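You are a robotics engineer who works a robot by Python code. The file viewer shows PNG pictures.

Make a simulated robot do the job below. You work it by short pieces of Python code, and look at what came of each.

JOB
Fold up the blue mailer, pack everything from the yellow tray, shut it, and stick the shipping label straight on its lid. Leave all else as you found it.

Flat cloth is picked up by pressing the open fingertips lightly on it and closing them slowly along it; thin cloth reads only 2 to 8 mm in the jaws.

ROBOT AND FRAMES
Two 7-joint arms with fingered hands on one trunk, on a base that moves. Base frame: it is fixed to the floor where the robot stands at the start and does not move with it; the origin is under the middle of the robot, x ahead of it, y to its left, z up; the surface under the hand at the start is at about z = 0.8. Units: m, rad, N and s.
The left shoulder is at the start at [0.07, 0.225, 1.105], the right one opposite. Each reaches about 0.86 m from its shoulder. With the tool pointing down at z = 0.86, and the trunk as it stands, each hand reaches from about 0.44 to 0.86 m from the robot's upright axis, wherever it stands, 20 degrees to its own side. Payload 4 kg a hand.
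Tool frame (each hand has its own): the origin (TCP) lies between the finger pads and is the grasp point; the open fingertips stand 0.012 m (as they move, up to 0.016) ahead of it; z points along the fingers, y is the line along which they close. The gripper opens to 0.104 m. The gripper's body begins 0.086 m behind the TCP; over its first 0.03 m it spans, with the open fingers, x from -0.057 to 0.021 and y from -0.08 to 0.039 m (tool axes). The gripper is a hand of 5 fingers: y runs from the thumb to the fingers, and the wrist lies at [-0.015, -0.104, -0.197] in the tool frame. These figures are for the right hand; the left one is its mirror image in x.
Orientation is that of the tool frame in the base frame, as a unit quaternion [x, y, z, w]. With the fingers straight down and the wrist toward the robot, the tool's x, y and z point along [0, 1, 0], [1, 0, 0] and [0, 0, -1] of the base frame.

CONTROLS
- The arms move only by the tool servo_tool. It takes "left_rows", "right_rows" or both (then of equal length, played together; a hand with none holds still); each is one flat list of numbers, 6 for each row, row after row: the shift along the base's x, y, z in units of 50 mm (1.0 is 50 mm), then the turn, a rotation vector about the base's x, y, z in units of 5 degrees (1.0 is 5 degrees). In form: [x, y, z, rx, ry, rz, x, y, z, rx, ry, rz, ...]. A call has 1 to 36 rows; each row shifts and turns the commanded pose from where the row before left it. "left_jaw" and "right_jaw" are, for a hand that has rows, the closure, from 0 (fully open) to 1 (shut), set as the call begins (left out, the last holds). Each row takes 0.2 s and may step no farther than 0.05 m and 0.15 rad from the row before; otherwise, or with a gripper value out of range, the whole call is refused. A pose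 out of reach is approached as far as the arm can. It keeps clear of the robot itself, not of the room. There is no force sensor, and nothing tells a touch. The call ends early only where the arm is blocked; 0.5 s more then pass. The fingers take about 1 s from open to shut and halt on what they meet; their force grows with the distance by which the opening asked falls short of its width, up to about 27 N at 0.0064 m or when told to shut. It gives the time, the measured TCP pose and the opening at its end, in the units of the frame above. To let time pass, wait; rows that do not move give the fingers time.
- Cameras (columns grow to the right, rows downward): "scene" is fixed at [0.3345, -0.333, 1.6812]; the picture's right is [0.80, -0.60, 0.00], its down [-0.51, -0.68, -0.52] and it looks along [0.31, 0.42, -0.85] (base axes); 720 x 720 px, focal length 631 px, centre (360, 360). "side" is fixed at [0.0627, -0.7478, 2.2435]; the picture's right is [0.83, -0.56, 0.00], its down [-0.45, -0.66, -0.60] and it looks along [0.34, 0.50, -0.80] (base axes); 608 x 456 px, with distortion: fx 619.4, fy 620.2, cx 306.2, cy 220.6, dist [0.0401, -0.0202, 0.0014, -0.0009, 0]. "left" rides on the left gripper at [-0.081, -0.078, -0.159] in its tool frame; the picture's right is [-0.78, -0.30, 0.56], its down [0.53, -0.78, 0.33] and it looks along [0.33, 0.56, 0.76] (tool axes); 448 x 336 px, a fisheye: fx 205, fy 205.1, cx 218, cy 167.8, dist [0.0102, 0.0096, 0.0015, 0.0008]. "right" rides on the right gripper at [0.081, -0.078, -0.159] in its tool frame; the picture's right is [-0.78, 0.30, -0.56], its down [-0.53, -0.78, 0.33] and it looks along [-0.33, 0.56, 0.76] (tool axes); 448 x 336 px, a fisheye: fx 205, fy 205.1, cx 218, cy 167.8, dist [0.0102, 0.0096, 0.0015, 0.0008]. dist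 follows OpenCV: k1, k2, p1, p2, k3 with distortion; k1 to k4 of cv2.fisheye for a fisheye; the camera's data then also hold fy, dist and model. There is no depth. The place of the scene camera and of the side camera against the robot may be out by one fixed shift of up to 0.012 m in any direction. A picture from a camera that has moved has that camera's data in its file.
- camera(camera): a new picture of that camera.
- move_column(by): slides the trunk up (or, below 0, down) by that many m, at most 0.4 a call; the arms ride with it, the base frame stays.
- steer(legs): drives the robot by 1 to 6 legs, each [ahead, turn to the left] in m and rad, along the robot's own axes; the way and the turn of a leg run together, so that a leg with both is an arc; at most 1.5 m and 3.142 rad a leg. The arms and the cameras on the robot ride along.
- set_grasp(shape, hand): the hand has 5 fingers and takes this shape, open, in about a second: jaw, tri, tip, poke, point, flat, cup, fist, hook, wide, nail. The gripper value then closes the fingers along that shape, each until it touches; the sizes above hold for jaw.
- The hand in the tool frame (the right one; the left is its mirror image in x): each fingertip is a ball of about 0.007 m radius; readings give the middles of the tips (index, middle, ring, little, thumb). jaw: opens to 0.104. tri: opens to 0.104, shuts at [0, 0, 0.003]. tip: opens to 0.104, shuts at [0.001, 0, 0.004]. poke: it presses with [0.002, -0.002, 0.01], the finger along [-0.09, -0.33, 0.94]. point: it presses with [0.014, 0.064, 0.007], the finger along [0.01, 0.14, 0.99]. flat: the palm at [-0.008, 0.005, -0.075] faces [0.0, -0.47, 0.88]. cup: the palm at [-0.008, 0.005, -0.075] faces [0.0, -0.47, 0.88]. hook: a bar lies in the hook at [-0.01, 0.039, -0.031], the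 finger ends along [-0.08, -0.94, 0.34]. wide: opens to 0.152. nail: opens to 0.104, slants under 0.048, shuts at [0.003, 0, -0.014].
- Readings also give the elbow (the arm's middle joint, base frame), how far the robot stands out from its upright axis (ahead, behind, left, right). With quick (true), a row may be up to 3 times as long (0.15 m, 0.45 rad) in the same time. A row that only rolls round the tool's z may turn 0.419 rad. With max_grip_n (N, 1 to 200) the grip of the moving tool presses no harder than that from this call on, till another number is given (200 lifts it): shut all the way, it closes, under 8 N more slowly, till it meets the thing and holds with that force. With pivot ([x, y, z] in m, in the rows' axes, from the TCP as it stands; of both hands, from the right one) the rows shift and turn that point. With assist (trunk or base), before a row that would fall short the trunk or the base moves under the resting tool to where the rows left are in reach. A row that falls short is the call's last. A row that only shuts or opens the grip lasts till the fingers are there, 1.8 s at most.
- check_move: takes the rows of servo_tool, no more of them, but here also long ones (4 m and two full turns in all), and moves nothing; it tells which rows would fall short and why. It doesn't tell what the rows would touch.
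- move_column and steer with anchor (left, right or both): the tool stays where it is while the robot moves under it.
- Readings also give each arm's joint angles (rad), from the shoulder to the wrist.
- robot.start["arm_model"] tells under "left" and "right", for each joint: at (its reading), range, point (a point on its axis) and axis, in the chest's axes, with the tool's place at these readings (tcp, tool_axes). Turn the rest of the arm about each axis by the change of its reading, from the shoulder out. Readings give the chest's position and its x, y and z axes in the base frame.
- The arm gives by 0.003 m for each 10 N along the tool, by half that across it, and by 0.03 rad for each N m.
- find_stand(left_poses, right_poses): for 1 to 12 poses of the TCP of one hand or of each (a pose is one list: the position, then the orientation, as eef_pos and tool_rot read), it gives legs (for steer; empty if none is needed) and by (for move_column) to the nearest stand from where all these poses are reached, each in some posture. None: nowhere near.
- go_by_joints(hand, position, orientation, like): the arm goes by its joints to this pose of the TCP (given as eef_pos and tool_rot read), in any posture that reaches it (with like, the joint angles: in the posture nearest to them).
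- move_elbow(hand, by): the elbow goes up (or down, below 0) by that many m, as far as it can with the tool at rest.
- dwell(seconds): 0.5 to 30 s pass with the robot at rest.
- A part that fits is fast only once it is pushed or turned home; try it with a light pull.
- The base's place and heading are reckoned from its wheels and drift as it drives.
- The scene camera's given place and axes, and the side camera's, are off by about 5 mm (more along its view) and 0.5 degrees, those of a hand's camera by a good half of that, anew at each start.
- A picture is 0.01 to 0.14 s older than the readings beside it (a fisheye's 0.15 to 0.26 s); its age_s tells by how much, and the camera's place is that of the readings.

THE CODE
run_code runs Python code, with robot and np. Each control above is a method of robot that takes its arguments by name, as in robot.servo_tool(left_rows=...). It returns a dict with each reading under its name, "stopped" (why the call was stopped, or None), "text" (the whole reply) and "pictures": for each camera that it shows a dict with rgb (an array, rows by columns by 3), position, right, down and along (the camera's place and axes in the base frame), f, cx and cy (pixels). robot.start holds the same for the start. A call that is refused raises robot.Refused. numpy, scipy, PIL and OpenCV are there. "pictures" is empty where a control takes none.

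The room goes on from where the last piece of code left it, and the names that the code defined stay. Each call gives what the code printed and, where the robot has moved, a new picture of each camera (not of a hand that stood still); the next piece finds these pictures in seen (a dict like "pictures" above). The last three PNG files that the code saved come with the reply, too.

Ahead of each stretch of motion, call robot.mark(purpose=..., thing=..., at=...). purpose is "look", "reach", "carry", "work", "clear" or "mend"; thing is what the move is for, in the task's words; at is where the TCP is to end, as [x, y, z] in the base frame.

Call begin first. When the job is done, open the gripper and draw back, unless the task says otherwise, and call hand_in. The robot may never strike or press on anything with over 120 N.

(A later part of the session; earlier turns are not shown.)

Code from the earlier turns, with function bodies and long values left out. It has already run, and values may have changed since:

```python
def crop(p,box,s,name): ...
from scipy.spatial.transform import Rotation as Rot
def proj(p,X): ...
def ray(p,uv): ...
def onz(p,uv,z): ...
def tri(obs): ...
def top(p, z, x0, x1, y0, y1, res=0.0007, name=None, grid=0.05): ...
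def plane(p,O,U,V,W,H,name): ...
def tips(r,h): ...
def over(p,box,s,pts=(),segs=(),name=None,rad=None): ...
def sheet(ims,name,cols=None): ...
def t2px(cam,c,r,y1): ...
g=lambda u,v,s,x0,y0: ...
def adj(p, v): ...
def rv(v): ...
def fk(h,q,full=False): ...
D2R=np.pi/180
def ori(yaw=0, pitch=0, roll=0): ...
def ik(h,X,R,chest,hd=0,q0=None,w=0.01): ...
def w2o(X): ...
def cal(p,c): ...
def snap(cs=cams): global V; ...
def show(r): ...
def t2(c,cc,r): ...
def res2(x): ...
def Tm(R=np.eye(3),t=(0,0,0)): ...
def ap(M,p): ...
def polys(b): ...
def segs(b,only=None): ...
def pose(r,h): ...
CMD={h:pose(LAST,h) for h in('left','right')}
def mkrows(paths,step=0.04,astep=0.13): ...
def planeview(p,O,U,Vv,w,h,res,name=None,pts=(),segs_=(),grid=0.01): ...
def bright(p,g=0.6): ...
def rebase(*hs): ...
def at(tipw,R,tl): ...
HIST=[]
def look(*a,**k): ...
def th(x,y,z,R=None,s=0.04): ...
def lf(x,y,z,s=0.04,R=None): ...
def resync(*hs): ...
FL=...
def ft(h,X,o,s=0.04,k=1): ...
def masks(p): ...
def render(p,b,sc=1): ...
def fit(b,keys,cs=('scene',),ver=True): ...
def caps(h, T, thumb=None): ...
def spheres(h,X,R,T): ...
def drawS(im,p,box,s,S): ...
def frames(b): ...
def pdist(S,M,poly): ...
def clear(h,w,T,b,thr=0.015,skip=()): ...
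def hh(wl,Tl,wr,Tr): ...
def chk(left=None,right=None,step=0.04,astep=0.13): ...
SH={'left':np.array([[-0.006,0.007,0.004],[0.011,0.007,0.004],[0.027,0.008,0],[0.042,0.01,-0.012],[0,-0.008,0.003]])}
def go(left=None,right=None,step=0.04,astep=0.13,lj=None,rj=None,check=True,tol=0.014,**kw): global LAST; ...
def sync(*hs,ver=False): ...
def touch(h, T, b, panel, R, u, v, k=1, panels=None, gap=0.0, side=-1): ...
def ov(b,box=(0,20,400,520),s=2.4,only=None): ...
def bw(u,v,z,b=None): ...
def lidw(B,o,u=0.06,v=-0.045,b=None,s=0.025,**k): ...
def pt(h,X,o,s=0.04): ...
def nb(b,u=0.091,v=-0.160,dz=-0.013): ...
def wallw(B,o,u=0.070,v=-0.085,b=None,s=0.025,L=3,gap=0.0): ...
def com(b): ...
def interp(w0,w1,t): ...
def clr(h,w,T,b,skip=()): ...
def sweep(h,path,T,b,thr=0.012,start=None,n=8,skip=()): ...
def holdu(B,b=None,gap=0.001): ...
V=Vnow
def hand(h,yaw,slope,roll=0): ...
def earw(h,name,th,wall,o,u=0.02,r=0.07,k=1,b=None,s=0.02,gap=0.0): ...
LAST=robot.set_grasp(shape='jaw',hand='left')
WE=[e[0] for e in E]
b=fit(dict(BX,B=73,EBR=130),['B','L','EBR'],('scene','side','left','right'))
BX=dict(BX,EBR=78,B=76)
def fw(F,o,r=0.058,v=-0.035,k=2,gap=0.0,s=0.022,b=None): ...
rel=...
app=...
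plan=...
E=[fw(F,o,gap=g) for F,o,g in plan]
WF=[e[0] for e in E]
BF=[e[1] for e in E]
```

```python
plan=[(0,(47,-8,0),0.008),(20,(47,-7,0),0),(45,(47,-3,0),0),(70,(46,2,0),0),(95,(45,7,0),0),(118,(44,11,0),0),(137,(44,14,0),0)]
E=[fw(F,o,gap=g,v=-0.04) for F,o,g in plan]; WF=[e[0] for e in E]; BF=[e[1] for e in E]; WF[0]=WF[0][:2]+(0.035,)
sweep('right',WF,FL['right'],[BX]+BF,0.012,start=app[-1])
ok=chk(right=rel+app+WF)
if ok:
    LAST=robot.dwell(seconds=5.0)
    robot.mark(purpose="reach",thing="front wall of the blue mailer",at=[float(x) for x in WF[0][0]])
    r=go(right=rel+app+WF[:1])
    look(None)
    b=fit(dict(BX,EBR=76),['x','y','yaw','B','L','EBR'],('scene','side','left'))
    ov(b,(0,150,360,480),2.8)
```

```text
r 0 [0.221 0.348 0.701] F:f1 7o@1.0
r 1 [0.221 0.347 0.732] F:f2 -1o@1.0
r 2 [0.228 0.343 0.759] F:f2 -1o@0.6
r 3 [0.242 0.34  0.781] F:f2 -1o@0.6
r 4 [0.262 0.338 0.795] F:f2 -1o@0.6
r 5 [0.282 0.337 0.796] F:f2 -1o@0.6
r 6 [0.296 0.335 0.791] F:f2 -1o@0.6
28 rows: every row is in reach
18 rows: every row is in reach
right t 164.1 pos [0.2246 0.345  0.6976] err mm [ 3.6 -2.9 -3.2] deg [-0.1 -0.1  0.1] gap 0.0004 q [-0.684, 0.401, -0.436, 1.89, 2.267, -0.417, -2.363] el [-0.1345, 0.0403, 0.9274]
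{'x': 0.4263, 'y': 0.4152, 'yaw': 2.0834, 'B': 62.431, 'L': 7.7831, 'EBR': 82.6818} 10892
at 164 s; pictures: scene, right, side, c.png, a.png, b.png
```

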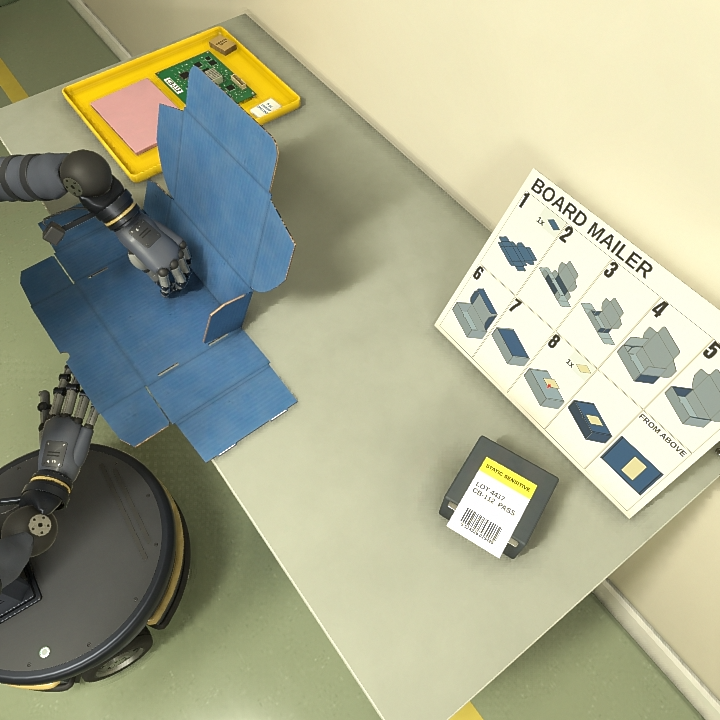

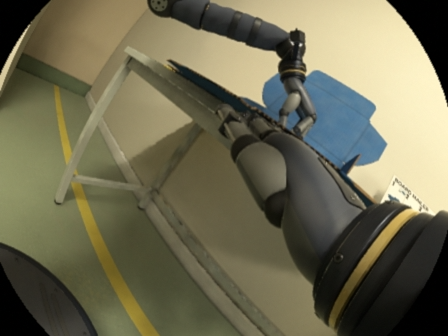

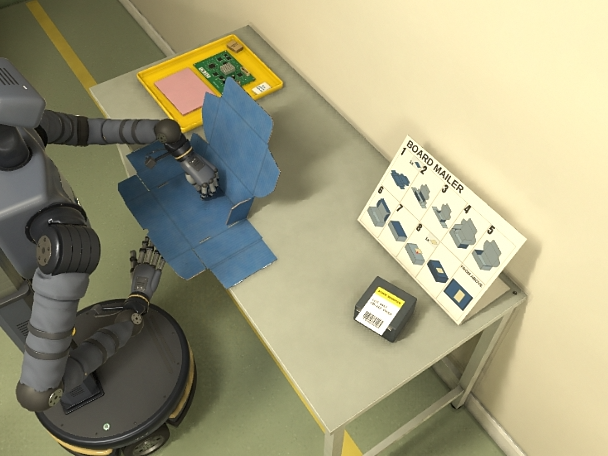

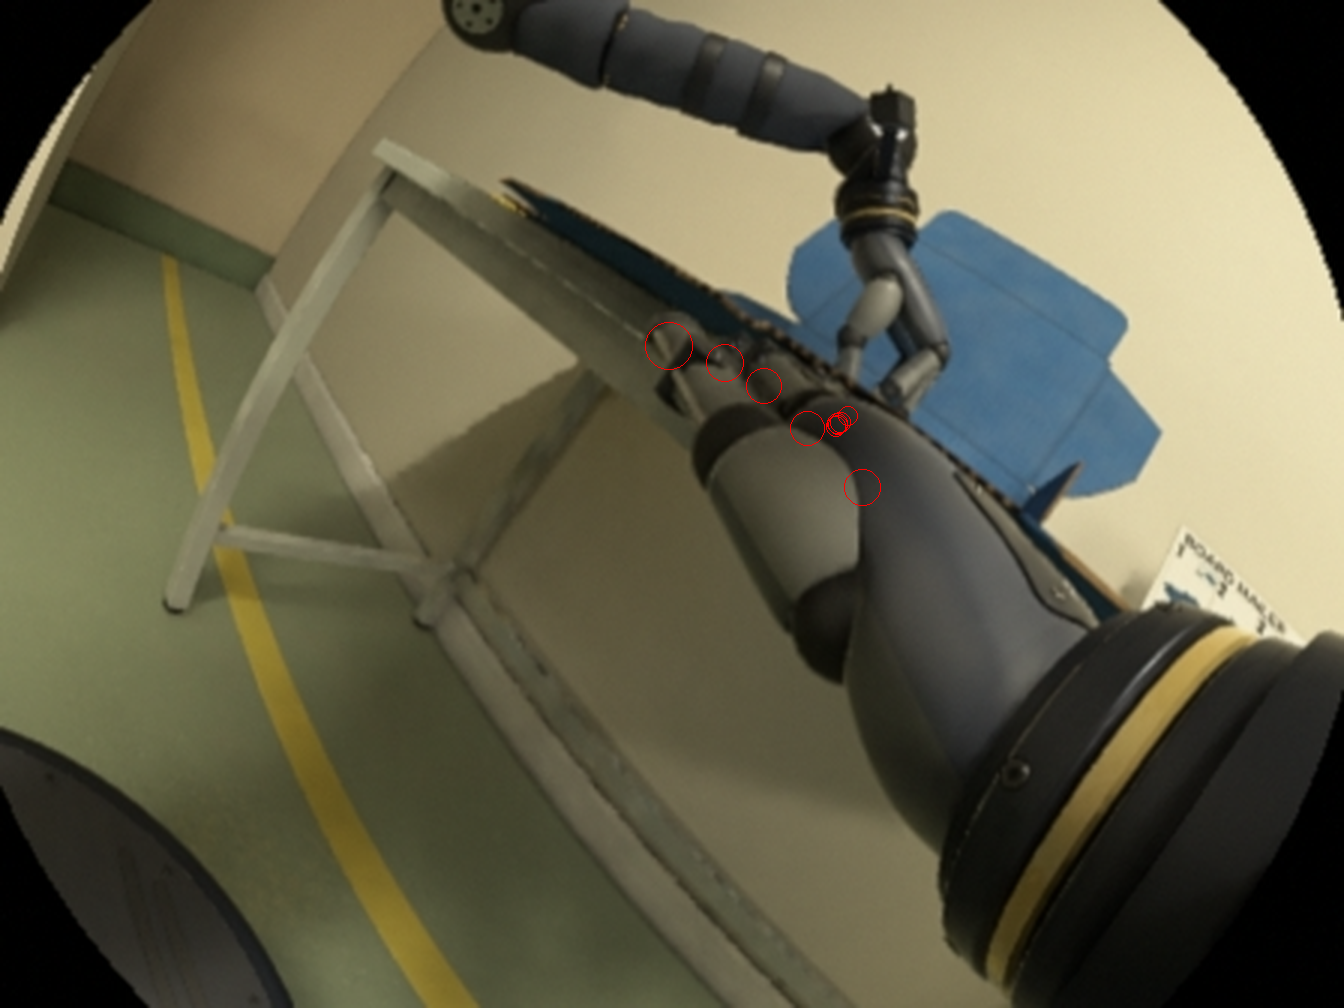

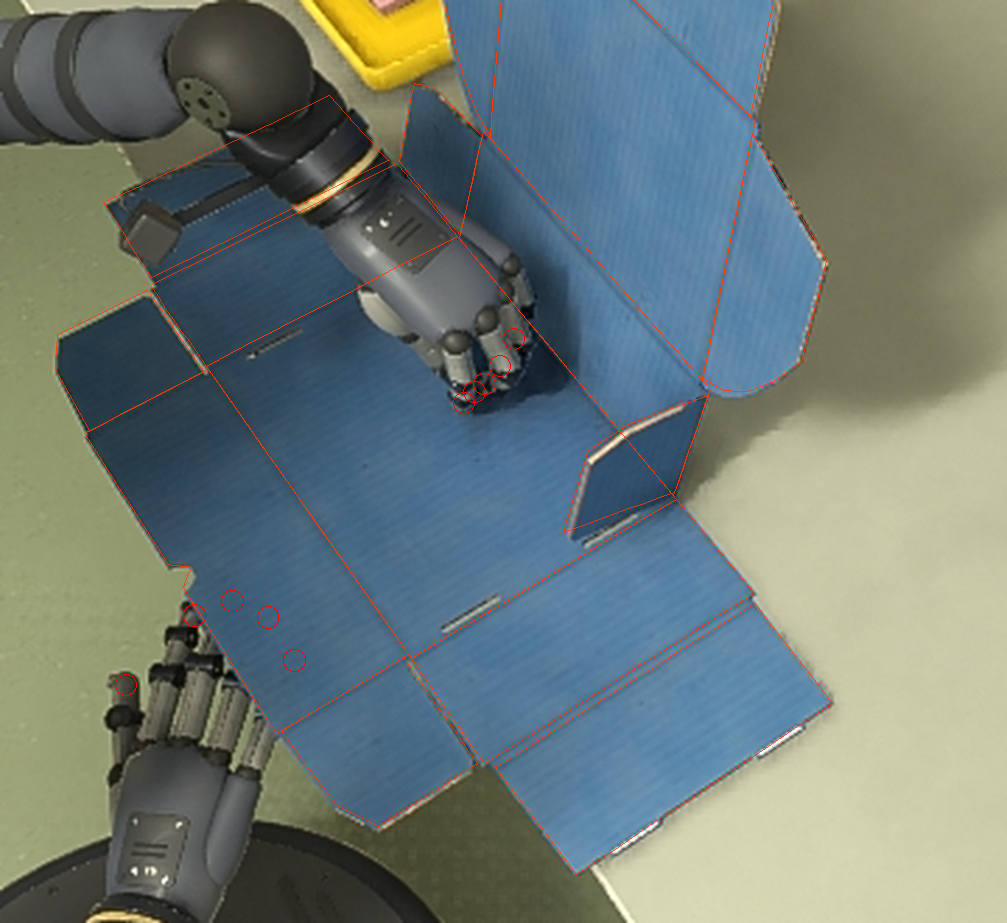

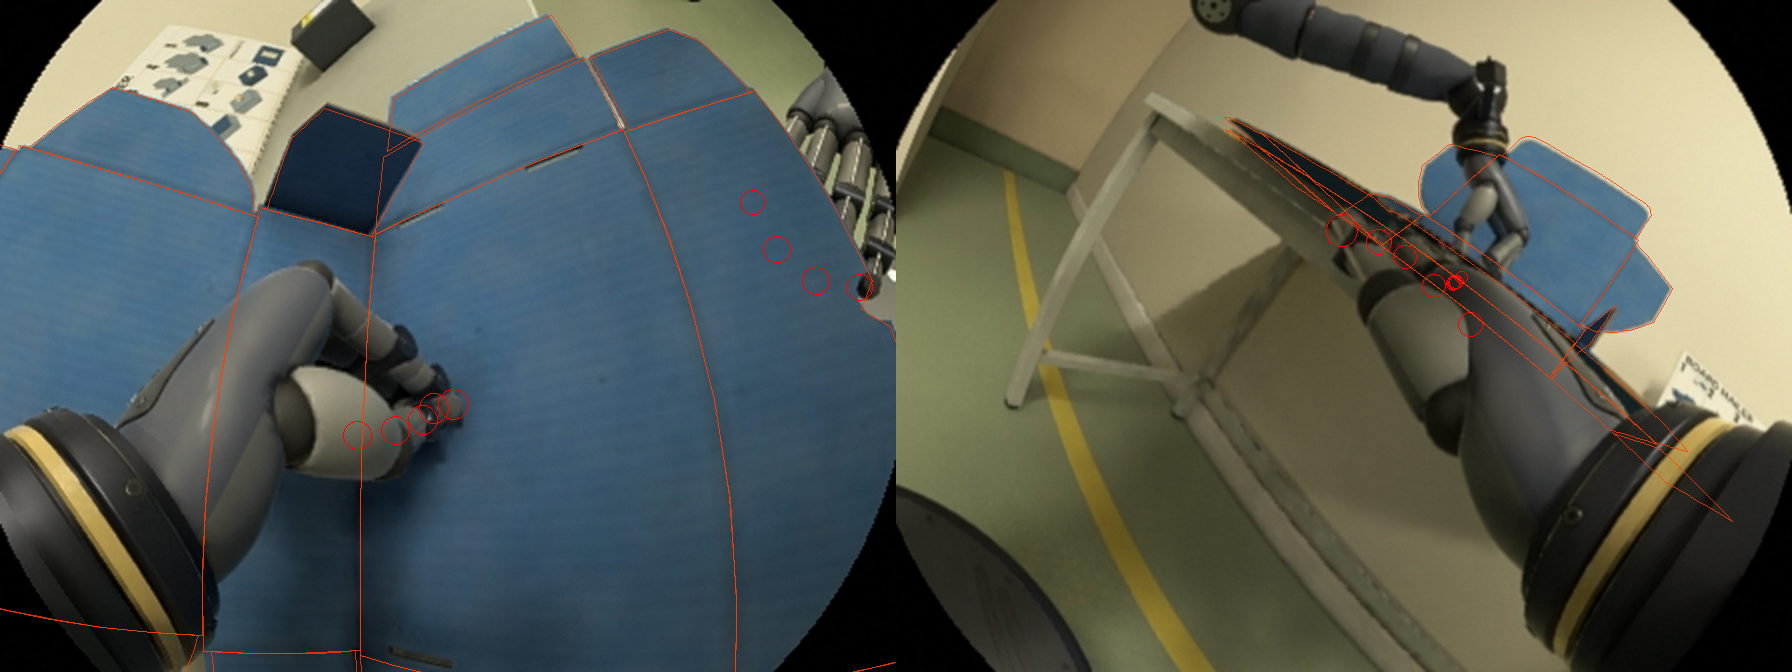

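```python
BX=dict(BX,x=0.4275,y=0.414,yaw=2.0,B=63.5,L=6,EBR=83)
E=[fw(F,o,gap=g,v=-0.04) for F,o,g in plan]; WF=[e[0] for e in E]
robot.mark(purpose="work",thing="front wall of the blue mailer",at=[float(x) for x in WF[-1][0]])
r=go(right=WF[1:6])
look(None)
b=fit(dict(BX,F=112),['x','y','yaw','B','F'],('scene','side','left','right'))
ov(b,(0,150,360,480),2.8)
M=np.linalg.inv(frames(b)['F']); print(np.round([ap(M,t) for t in tips(LAST,'right')],3))
```

```text
9 rows: every row is in reach
right t 166.4 pos [0.2806 0.3346 0.7973] err mm [-0.3 -2.2  0.9] deg [ 0.1 -0.6  0.1] gap 0.0004 q [0.124, 0.904, -1.222, 2.391, 2.815, 0.661, -2.299] el [0.0745, -0.0957, 0.9563]
{'x': 0.44, 'y': 0.4131, 'yaw': 4.4031, 'B': 64.1971, 'F': 94.4402} 18073
[[-0.056 -0.006 -0.03 ]
 [-0.053 -0.016 -0.007]
 [-0.06  -0.037  0.001]
 [-0.062 -0.071 -0.004]
 [-0.056 -0.013 -0.083]]
at 166 s; pictures: scene, right, side, c.png, a.png, b.png
```

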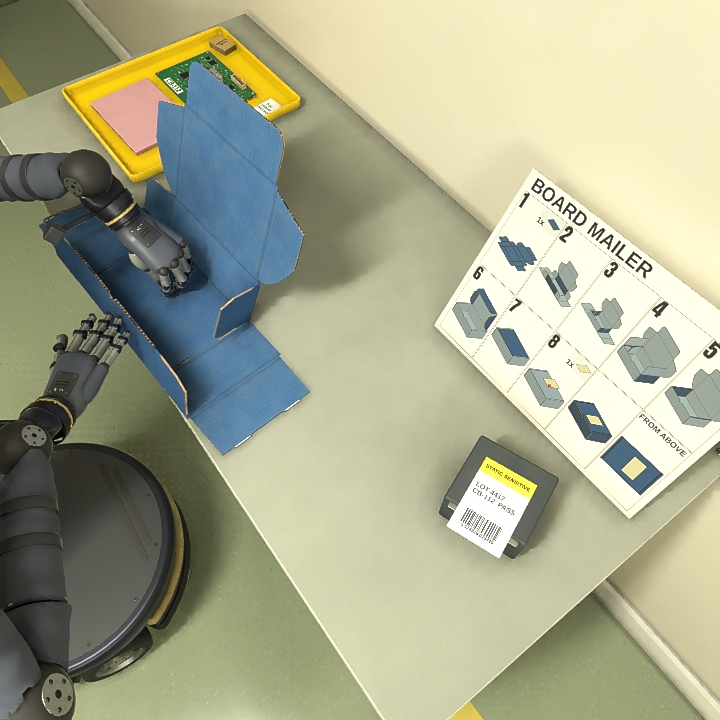

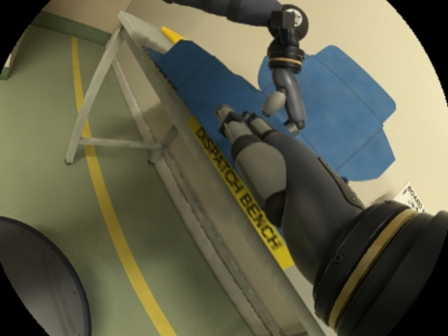

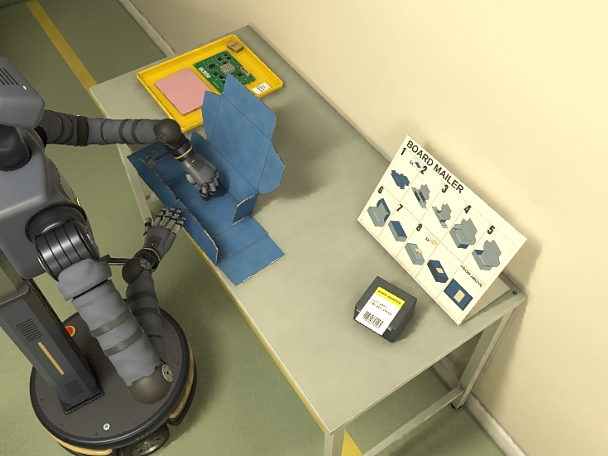

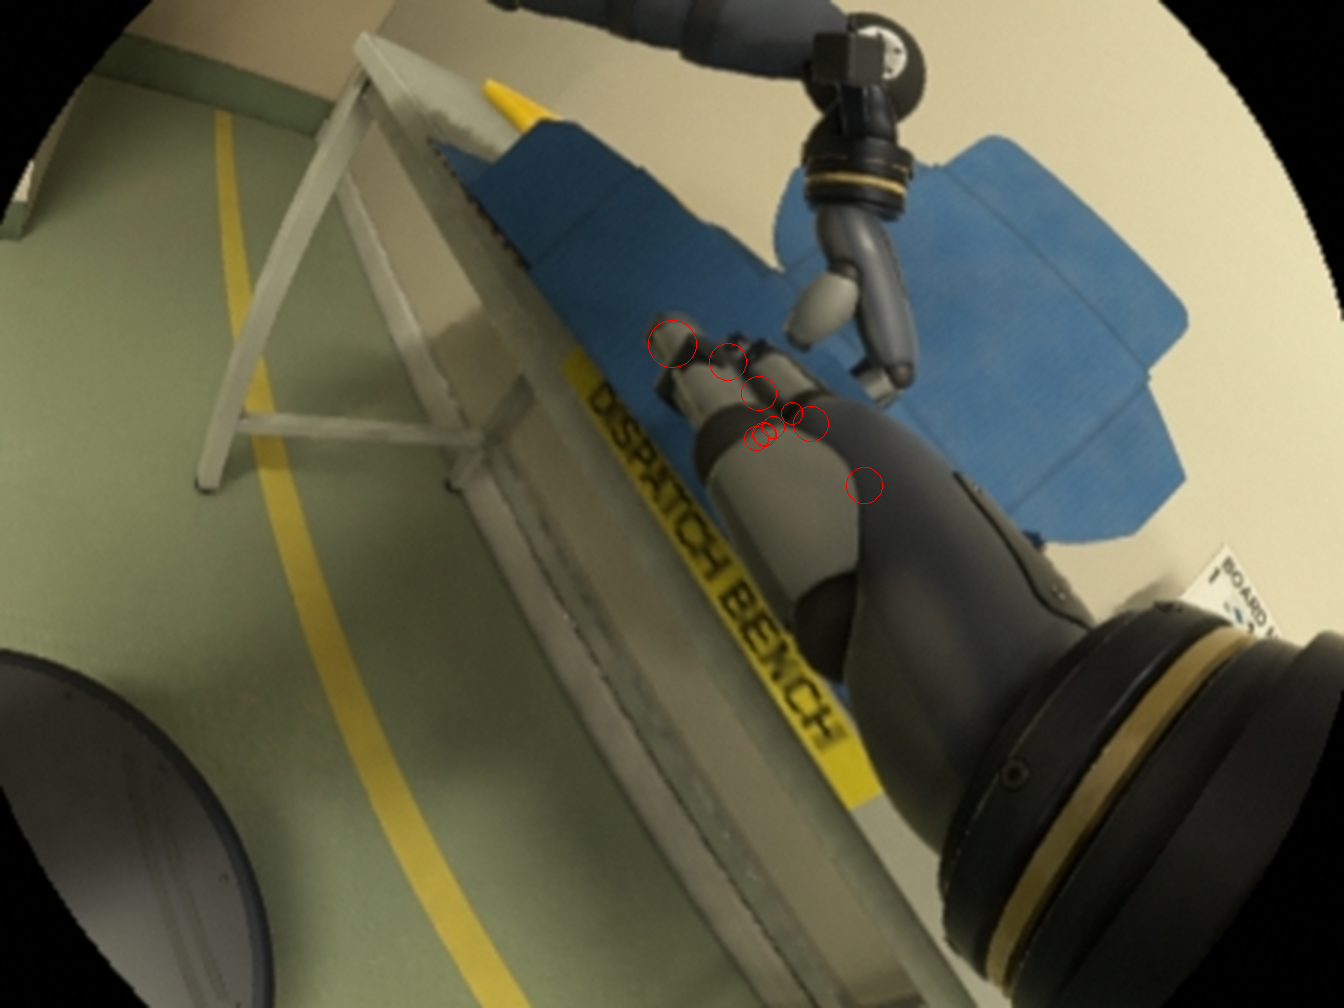

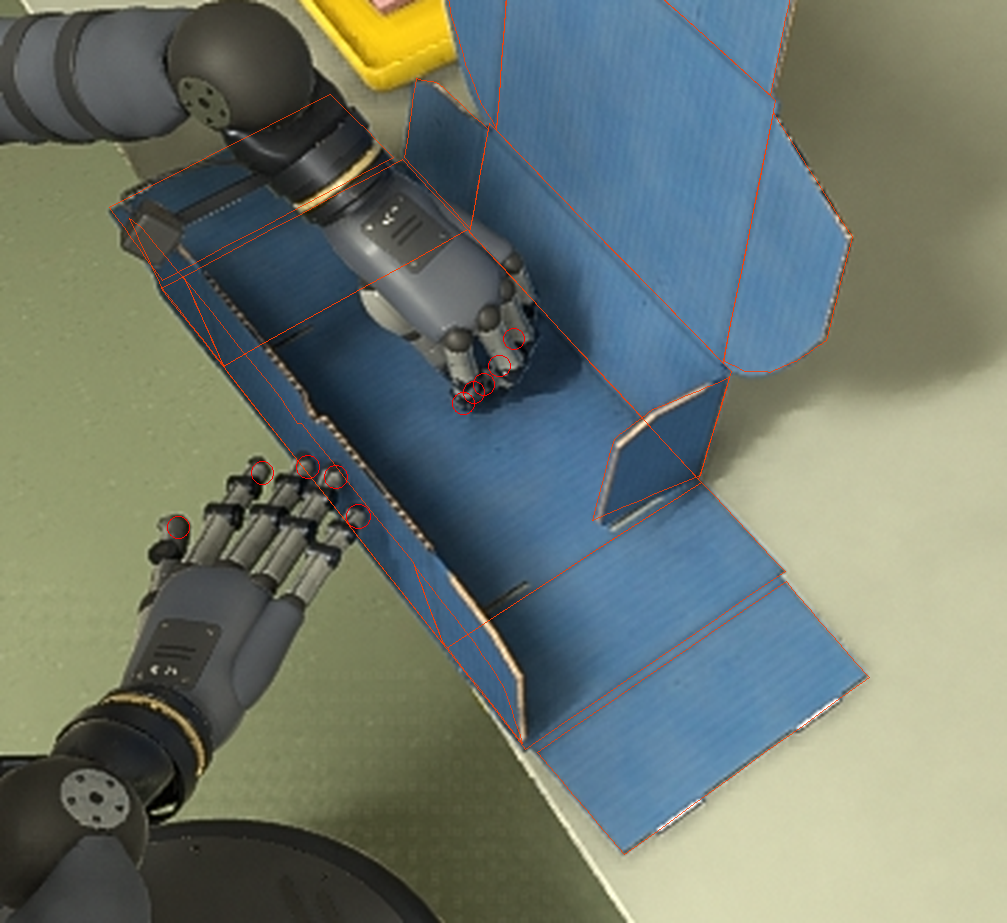

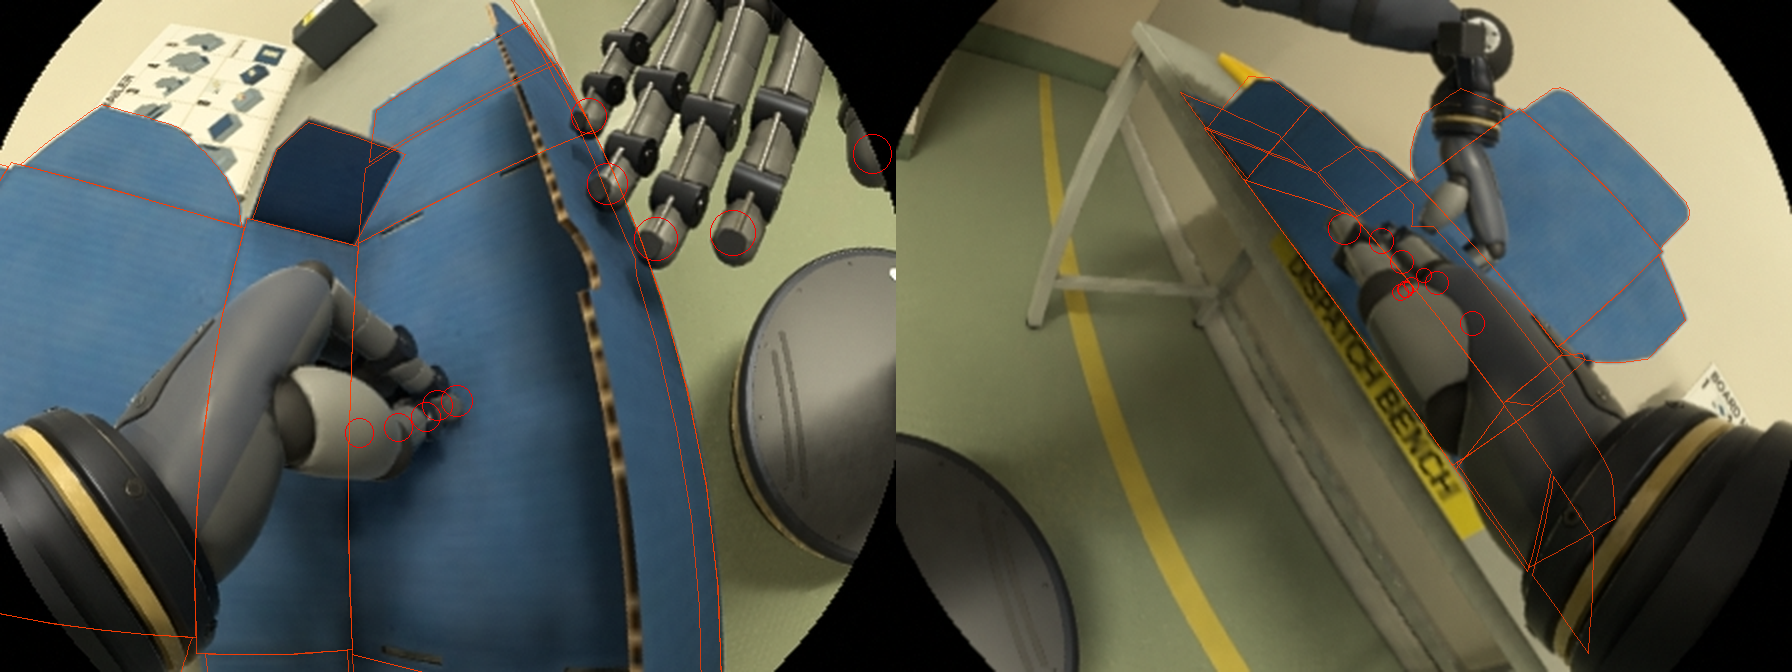

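```python
from scipy.optimize import least_squares
def pfit(b,keys,obs,ver=True):
    # obs: (cam,panel,(u,v),(px,py))
    def mk(v): d=dict(b); d.update({k:float(x) for k,x in zip(keys,v)}); return d
    def f(v):
        G=frames(mk(v)); return np.concatenate([np.array(proj(V[c],ap(G[p],(*uv,0)))).ravel()[:2]-np.array(px) for c,p,uv,px in obs])
    o=least_squares(f,[b[k] for k in keys],x_scale=[0.004 if k in 'xyz' else 2 for k in keys]); d=mk(o.x)
    if ver: print({k:round(d[k],4) for k in keys},np.round(o.fun,1))
    return d
b=pfit(b,['F'],[('left','F',(-0.082,0.01),(590/2,288/2)),('left','F',(-0.082,-0.01),(562/2,215/2)),('scene','F',(-0.082,-0.1315),(432/2.8,150+548/2.8))])
X,R=pose(LAST,'left'); print('left err',(X-CMD['left'][0])*1e3, np.round(Rot.from_matrix(R@CMD['left'][1].T).as_rotvec()/D2R,1)); print(np.round(tips(LAST,'left'),4)); print(np.round([R.T@(t-X) for t in tips(LAST,'left')],4))
for rr,_ in HIST[-5:]: print(rr['time_s'],np.round((pose(rr,'left')[0]-CMD['left'][0])*1e3,1),np.round(tips(rr,'left')[:,2],4))
M=np.linalg.inv(frames(b)['F']); print(np.round([ap(M,t) for t in tips(LAST,'right')],3))
```

```text
{'F': 102.7324} [-0.1  2.8  4.8  6.3 -0.2  1.1]
left err [ 2.3396 -1.9166  6.2   ] [-0.5 -0.7  0.1]
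[[0.4486 0.4166 0.8108]
 [0.4658 0.4224 0.8105]
 [0.4798 0.4268 0.8142]
 [0.4948 0.4306 0.8259]
 [0.4574 0.4182 0.8134]]
[[-0.0057  0.0003  0.0029]
 [ 0.0125  0.0014  0.0033]
 [ 0.0271  0.0026 -0.0003]
 [ 0.0425  0.0049 -0.0118]
 [ 0.0031  0.0021  0.0003]]
151.0 [ 2.5 -2.2  8.4] [0.8119 0.8125 0.8167 0.8353 0.8125]
153.0 [ 4.3 -1.5  5.6] [0.8106 0.8111 0.8136 0.8284 0.8122]
154.9 [ 2.6 -1.4  5.7] [0.8103 0.81   0.8136 0.8252 0.8129]
164.1 [ 2.7 -1.3  5.7] [0.8103 0.8099 0.8136 0.8251 0.8129]
166.4 [ 2.3 -1.9  6.2] [0.8108 0.8105 0.8142 0.8259 0.8134]
[[-0.051 -0.006 -0.037]
 [-0.052 -0.016 -0.015]
 [-0.06  -0.037 -0.008]
 [-0.061 -0.071 -0.013]
 [-0.044 -0.013 -0.091]]
at 166 s; pictures: none, as the robot has not moved
```

```python
BX=dict(b,F=104)
r=go(left=[(CMD['left'][0]+[0,0,-0.004],None)],tol=0.018)
plan2=[(120,(42,11,0),0),(139,(42,14,0),0)]
WF=[fw(F,o,gap=g,v=-0.04,s=0.012)[0] for F,o,g in plan2]
r=go(right=WF)
look(None)
b=fit(dict(BX,F=130),['x','y','yaw','B'],('scene','side','left','right'))
ov(b,(0,150,360,480),2.8)
```

```text
1 rows: every row is in reach
left t 167.1 pos [0.4539 0.4187 0.8135] err mm [ 2.5 -2.2 10. ] deg [-0.6 -0.7  0.3] gap 0.0001 q [0.508, 0.543, -0.749, 1.918, 0.939, -1.237, -0.278] el [0.2346, 0.7525, 0.9296]
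4 rows: every row is in reach
right t 168.4 pos [0.3101 0.3318 0.7908] err mm [-1.6  0.1  1. ] deg [ 0.7 -0.7  0.2] gap 0.0004 q [0.538, 0.918, -1.543, 2.332, 2.847, 0.709, -2.073] el [0.1496, -0.104, 0.9882]
{'x': 0.4401, 'y': 0.4122, 'yaw': 4.6566, 'B': 64.1538} 20223
at 168 s; pictures: scene, right, side, c.png, a.png, b.png
```

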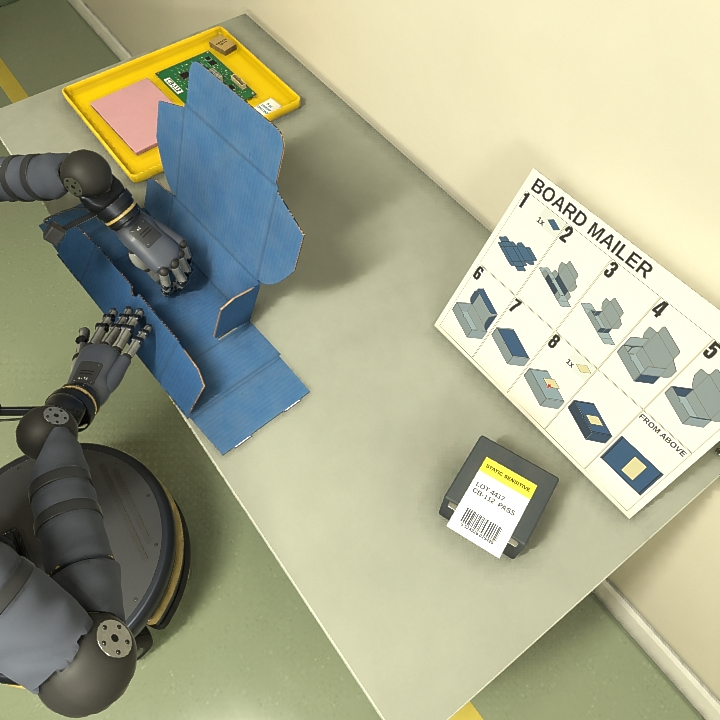

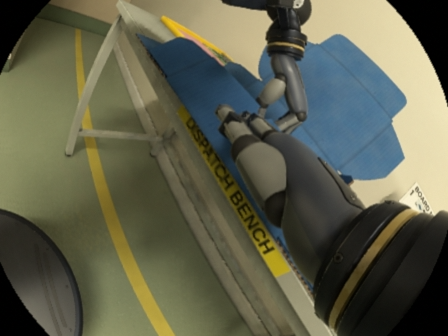

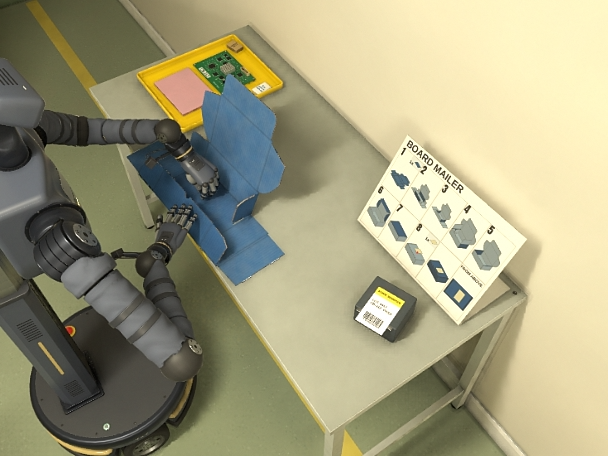

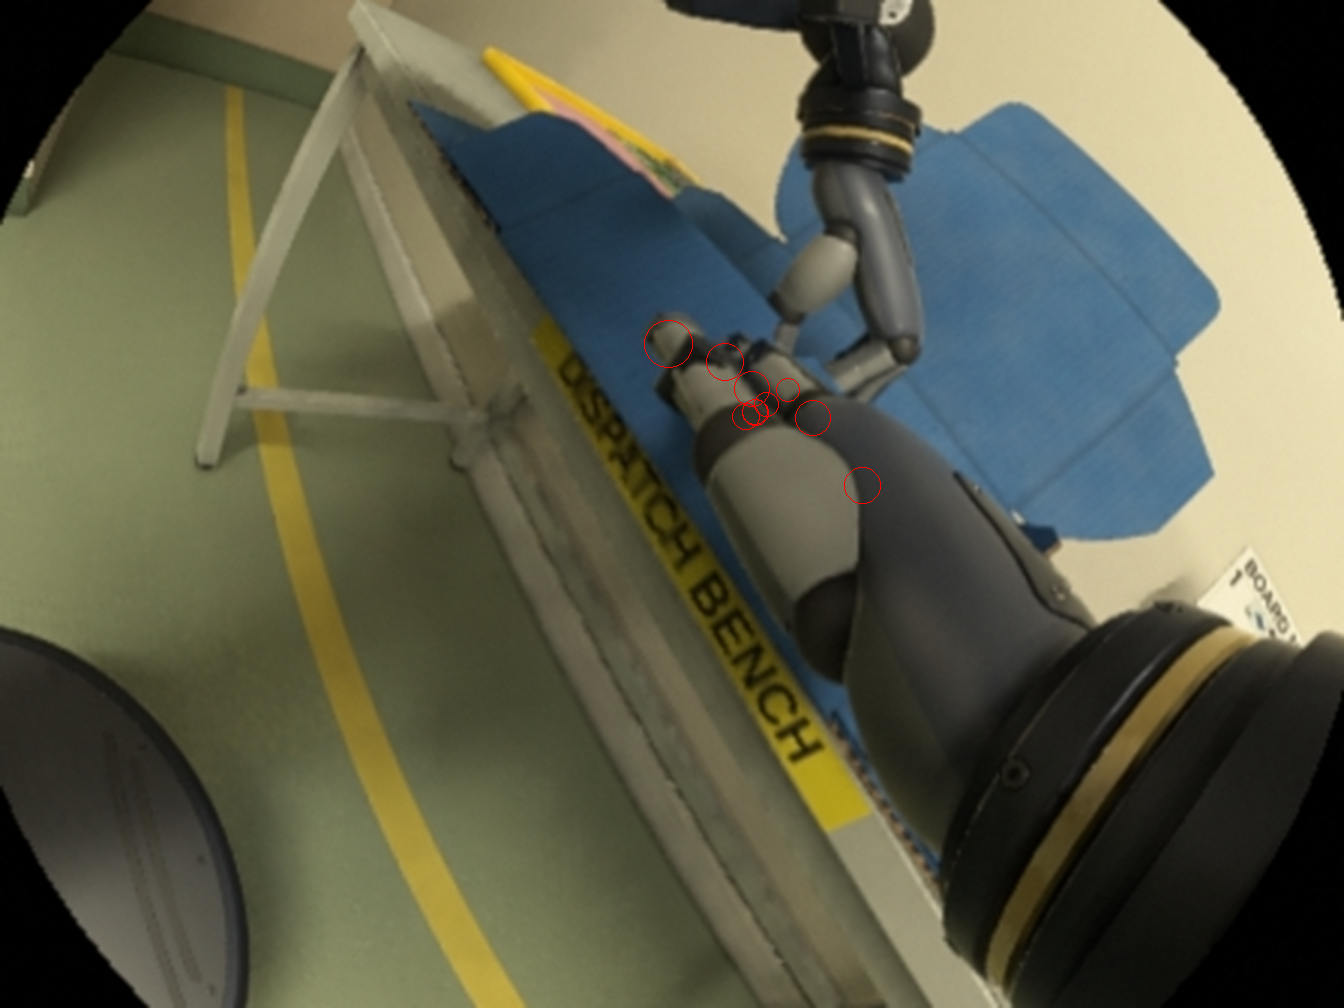

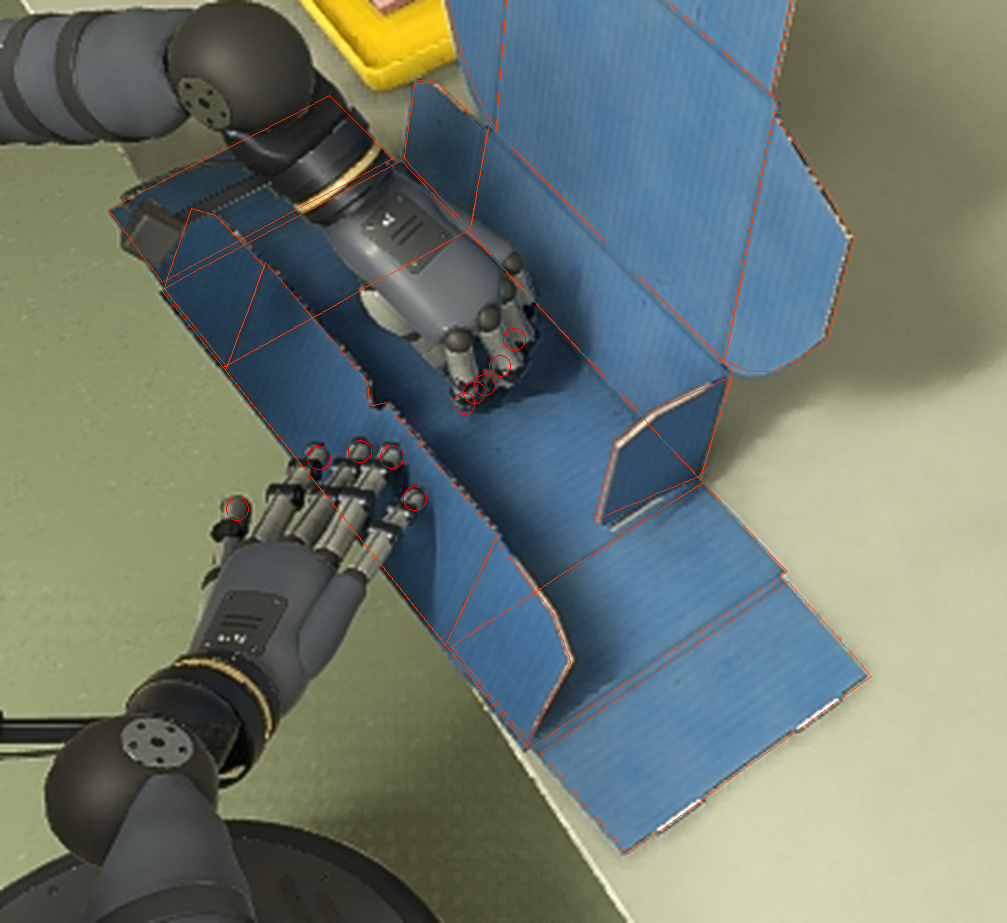

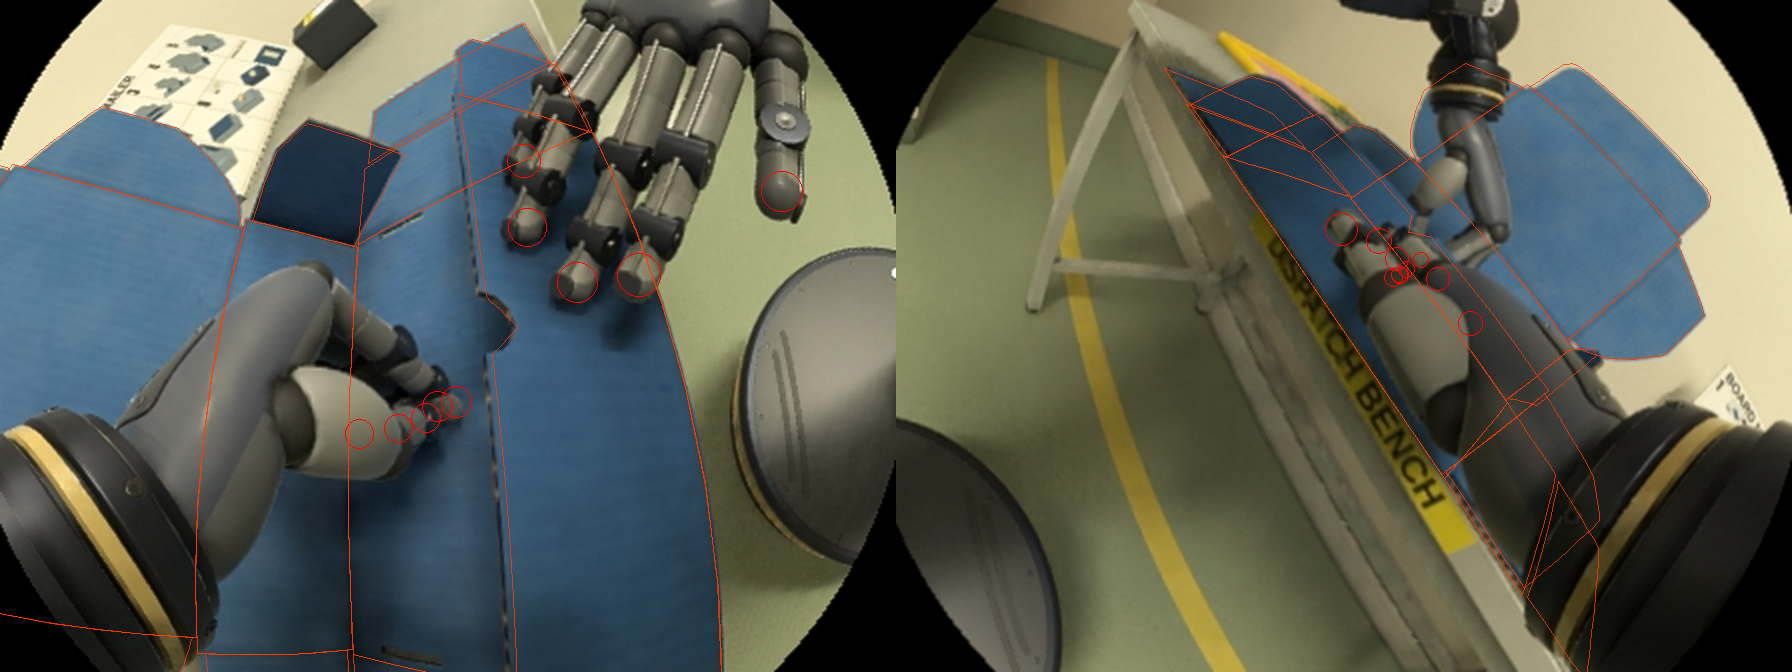

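```python
BX=dict(BX,x=0.440,y=0.4125,yaw=4.6,B=64,F=131)
r=go(right=[fw(146,(42,14,0),v=-0.04,s=0.012)[0]])
LAST=robot.dwell(seconds=10.0)
look(None)
b=fit(dict(BX,F=135),['x','y','yaw','B'],('scene','side','left','right'))
ov(b,(0,150,360,480),2.0)
BX=dict(b,F=80)
plan=[(0,80,(50,10,0),0.010,0.016,0.072,3),(15,84,(54,13,0),0,0.014,0.074,3),(40,85,(64,14,0),0,0.014,0.062,2),(65,83,(74,15,0),0,0.016,0.068,2),(90,80,(82,15,0),0,0.02,0.056,1),(113,78,(88,15,0),0,0.022,0.052,0),(137,76,(92,15,0),0,0.023,0.066,0)]
E=[earw('right','EFR',th,wl,o,u=u,gap=g,r=rr,k=k) for th,wl,o,g,u,rr,k in plan]
WE=[e[0] for e in E]; BE=[e[1] for e in E]; WE[0]=WE[0][:2]+(0.04,)
rel=[fw(112,(43,11,0),v=-0.05,s=0.025)[0],fw(85,(45,8,0),v=-0.07,s=0.03,r=0.05)[0],fw(66,(47,8,0),v=-0.11,s=0.04,r=0.04)[0]]
sweep('right',rel+WE,FL['right'],[dict(BX,F=135),dict(BX,F=112),dict(BX,F=85),BX]+BE,0.012)
for w,bb in zip(WE,BE):
    M=np.linalg.inv(frames(bb)['EFR']); print(np.round(w[0]+w[1]@FL['right'][1],3),np.round([ap(M,w[0]+w[1]@t) for t in FL['right']],3).tolist(),hh(pose(LAST,'left'),SH['left'],w,FL['right']))
chk(right=rel+WE)
```

```text
1 rows: every row is in reach
right t 169.3 pos [0.317  0.331  0.7882] err mm [-0.  -0.1  3.4] deg [ 0.8 -1.3  0.4] gap 0.0004 q [0.574, 0.918, -1.574, 2.313, 2.827, 0.688, -2.042] el [0.1571, -0.1031, 0.9916]
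{'x': 0.4398, 'y': 0.4129, 'yaw': 4.5989, 'B': 64.0712} 20662
r 0 [0.291 0.32  0.798] F:f2 -8i@0.2
r 1 [0.27  0.298 0.786] F:f2 -2o@0.5
r 2 [0.263 0.254 0.771] F:f2 1o@0.1 | EFR:f3 7o@0.6
r 3 [0.271 0.191 0.749] F:f2 9o@0.1 | EFR:f2 9o@0.4
r 4 [0.295 0.181 0.754] EFR:f2 -0o@1.0 | SR:f2 1i@1.0 | table:f2 4@0.8
r 5 [0.337 0.16  0.763] EFR:f2 -3o@0.5 | SR:f2 2i@0.1 | table:f1 4@0.2
r 6 [0.37  0.164 0.77 ] EFR:f1 -1o@0.8 | SR:f1 7i@0.1 | table:f1 10@0.1
r 7 [0.397 0.18  0.779] EFR:f1 -2o@0.5
r 8 [0.421 0.21  0.778] EFR:f1 -3o@0.5 | EBR:f3 -5o@1.0
r 9 [0.422 0.241 0.78 ] EFR:f0 -2o@0.5 | EBR:f3 -8o@0.5
[0.33  0.255 0.809] [[-0.02, -0.01, -0.054], [-0.013, -0.017, -0.031], [-0.012, -0.037, -0.019], [-0.016, -0.072, -0.018], [-0.033, -0.027, -0.103]] f0-f1 171
[0.351 0.252 0.809] [[-0.014, -0.007, -0.037], [-0.009, -0.018, -0.016], [-0.009, -0.04, -0.008], [-0.014, -0.074, -0.014], [-0.027, -0.013, -0.089]] f0-f1 160
[0.38  0.24  0.816] [[-0.019, -0.023, -0.028], [-0.014, -0.039, -0.01], [-0.014, -0.062, -0.008], [-0.019, -0.094, -0.022], [-0.031, -0.015, -0.079]] f0-f1 154
[0.398 0.251 0.822] [[-0.023, -0.025, -0.021], [-0.016, -0.045, -0.008], [-0.016, -0.068, -0.012], [-0.02, -0.095, -0.034], [-0.036, -0.005, -0.069]] f0-f1 135
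[0.413 0.271 0.83 ] [[-0.027, -0.033, -0.015], [-0.02, -0.056, -0.008], [-0.018, -0.076, -0.019], [-0.021, -0.096, -0.048], [-0.042, -0.001, -0.055]] f0-f1 111
[0.427 0.302 0.83 ] [[-0.022, -0.052, -0.008], [-0.014, -0.075, -0.008], [-0.011, -0.092, -0.024], [-0.013, -0.102, -0.058], [-0.037, -0.01, -0.037]] f0-f1 77
[0.423 0.333 0.832] [[-0.023, -0.066, -0.008], [-0.014, -0.088, -0.016], [-0.011, -0.098, -0.037], [-0.011, -0.096, -0.072], [-0.038, -0.016, -0.021]] f0-f2 47
21 rows: every row is in reach
at 179 s; pictures: scene, right, side, c.png, a.png, b.png
```

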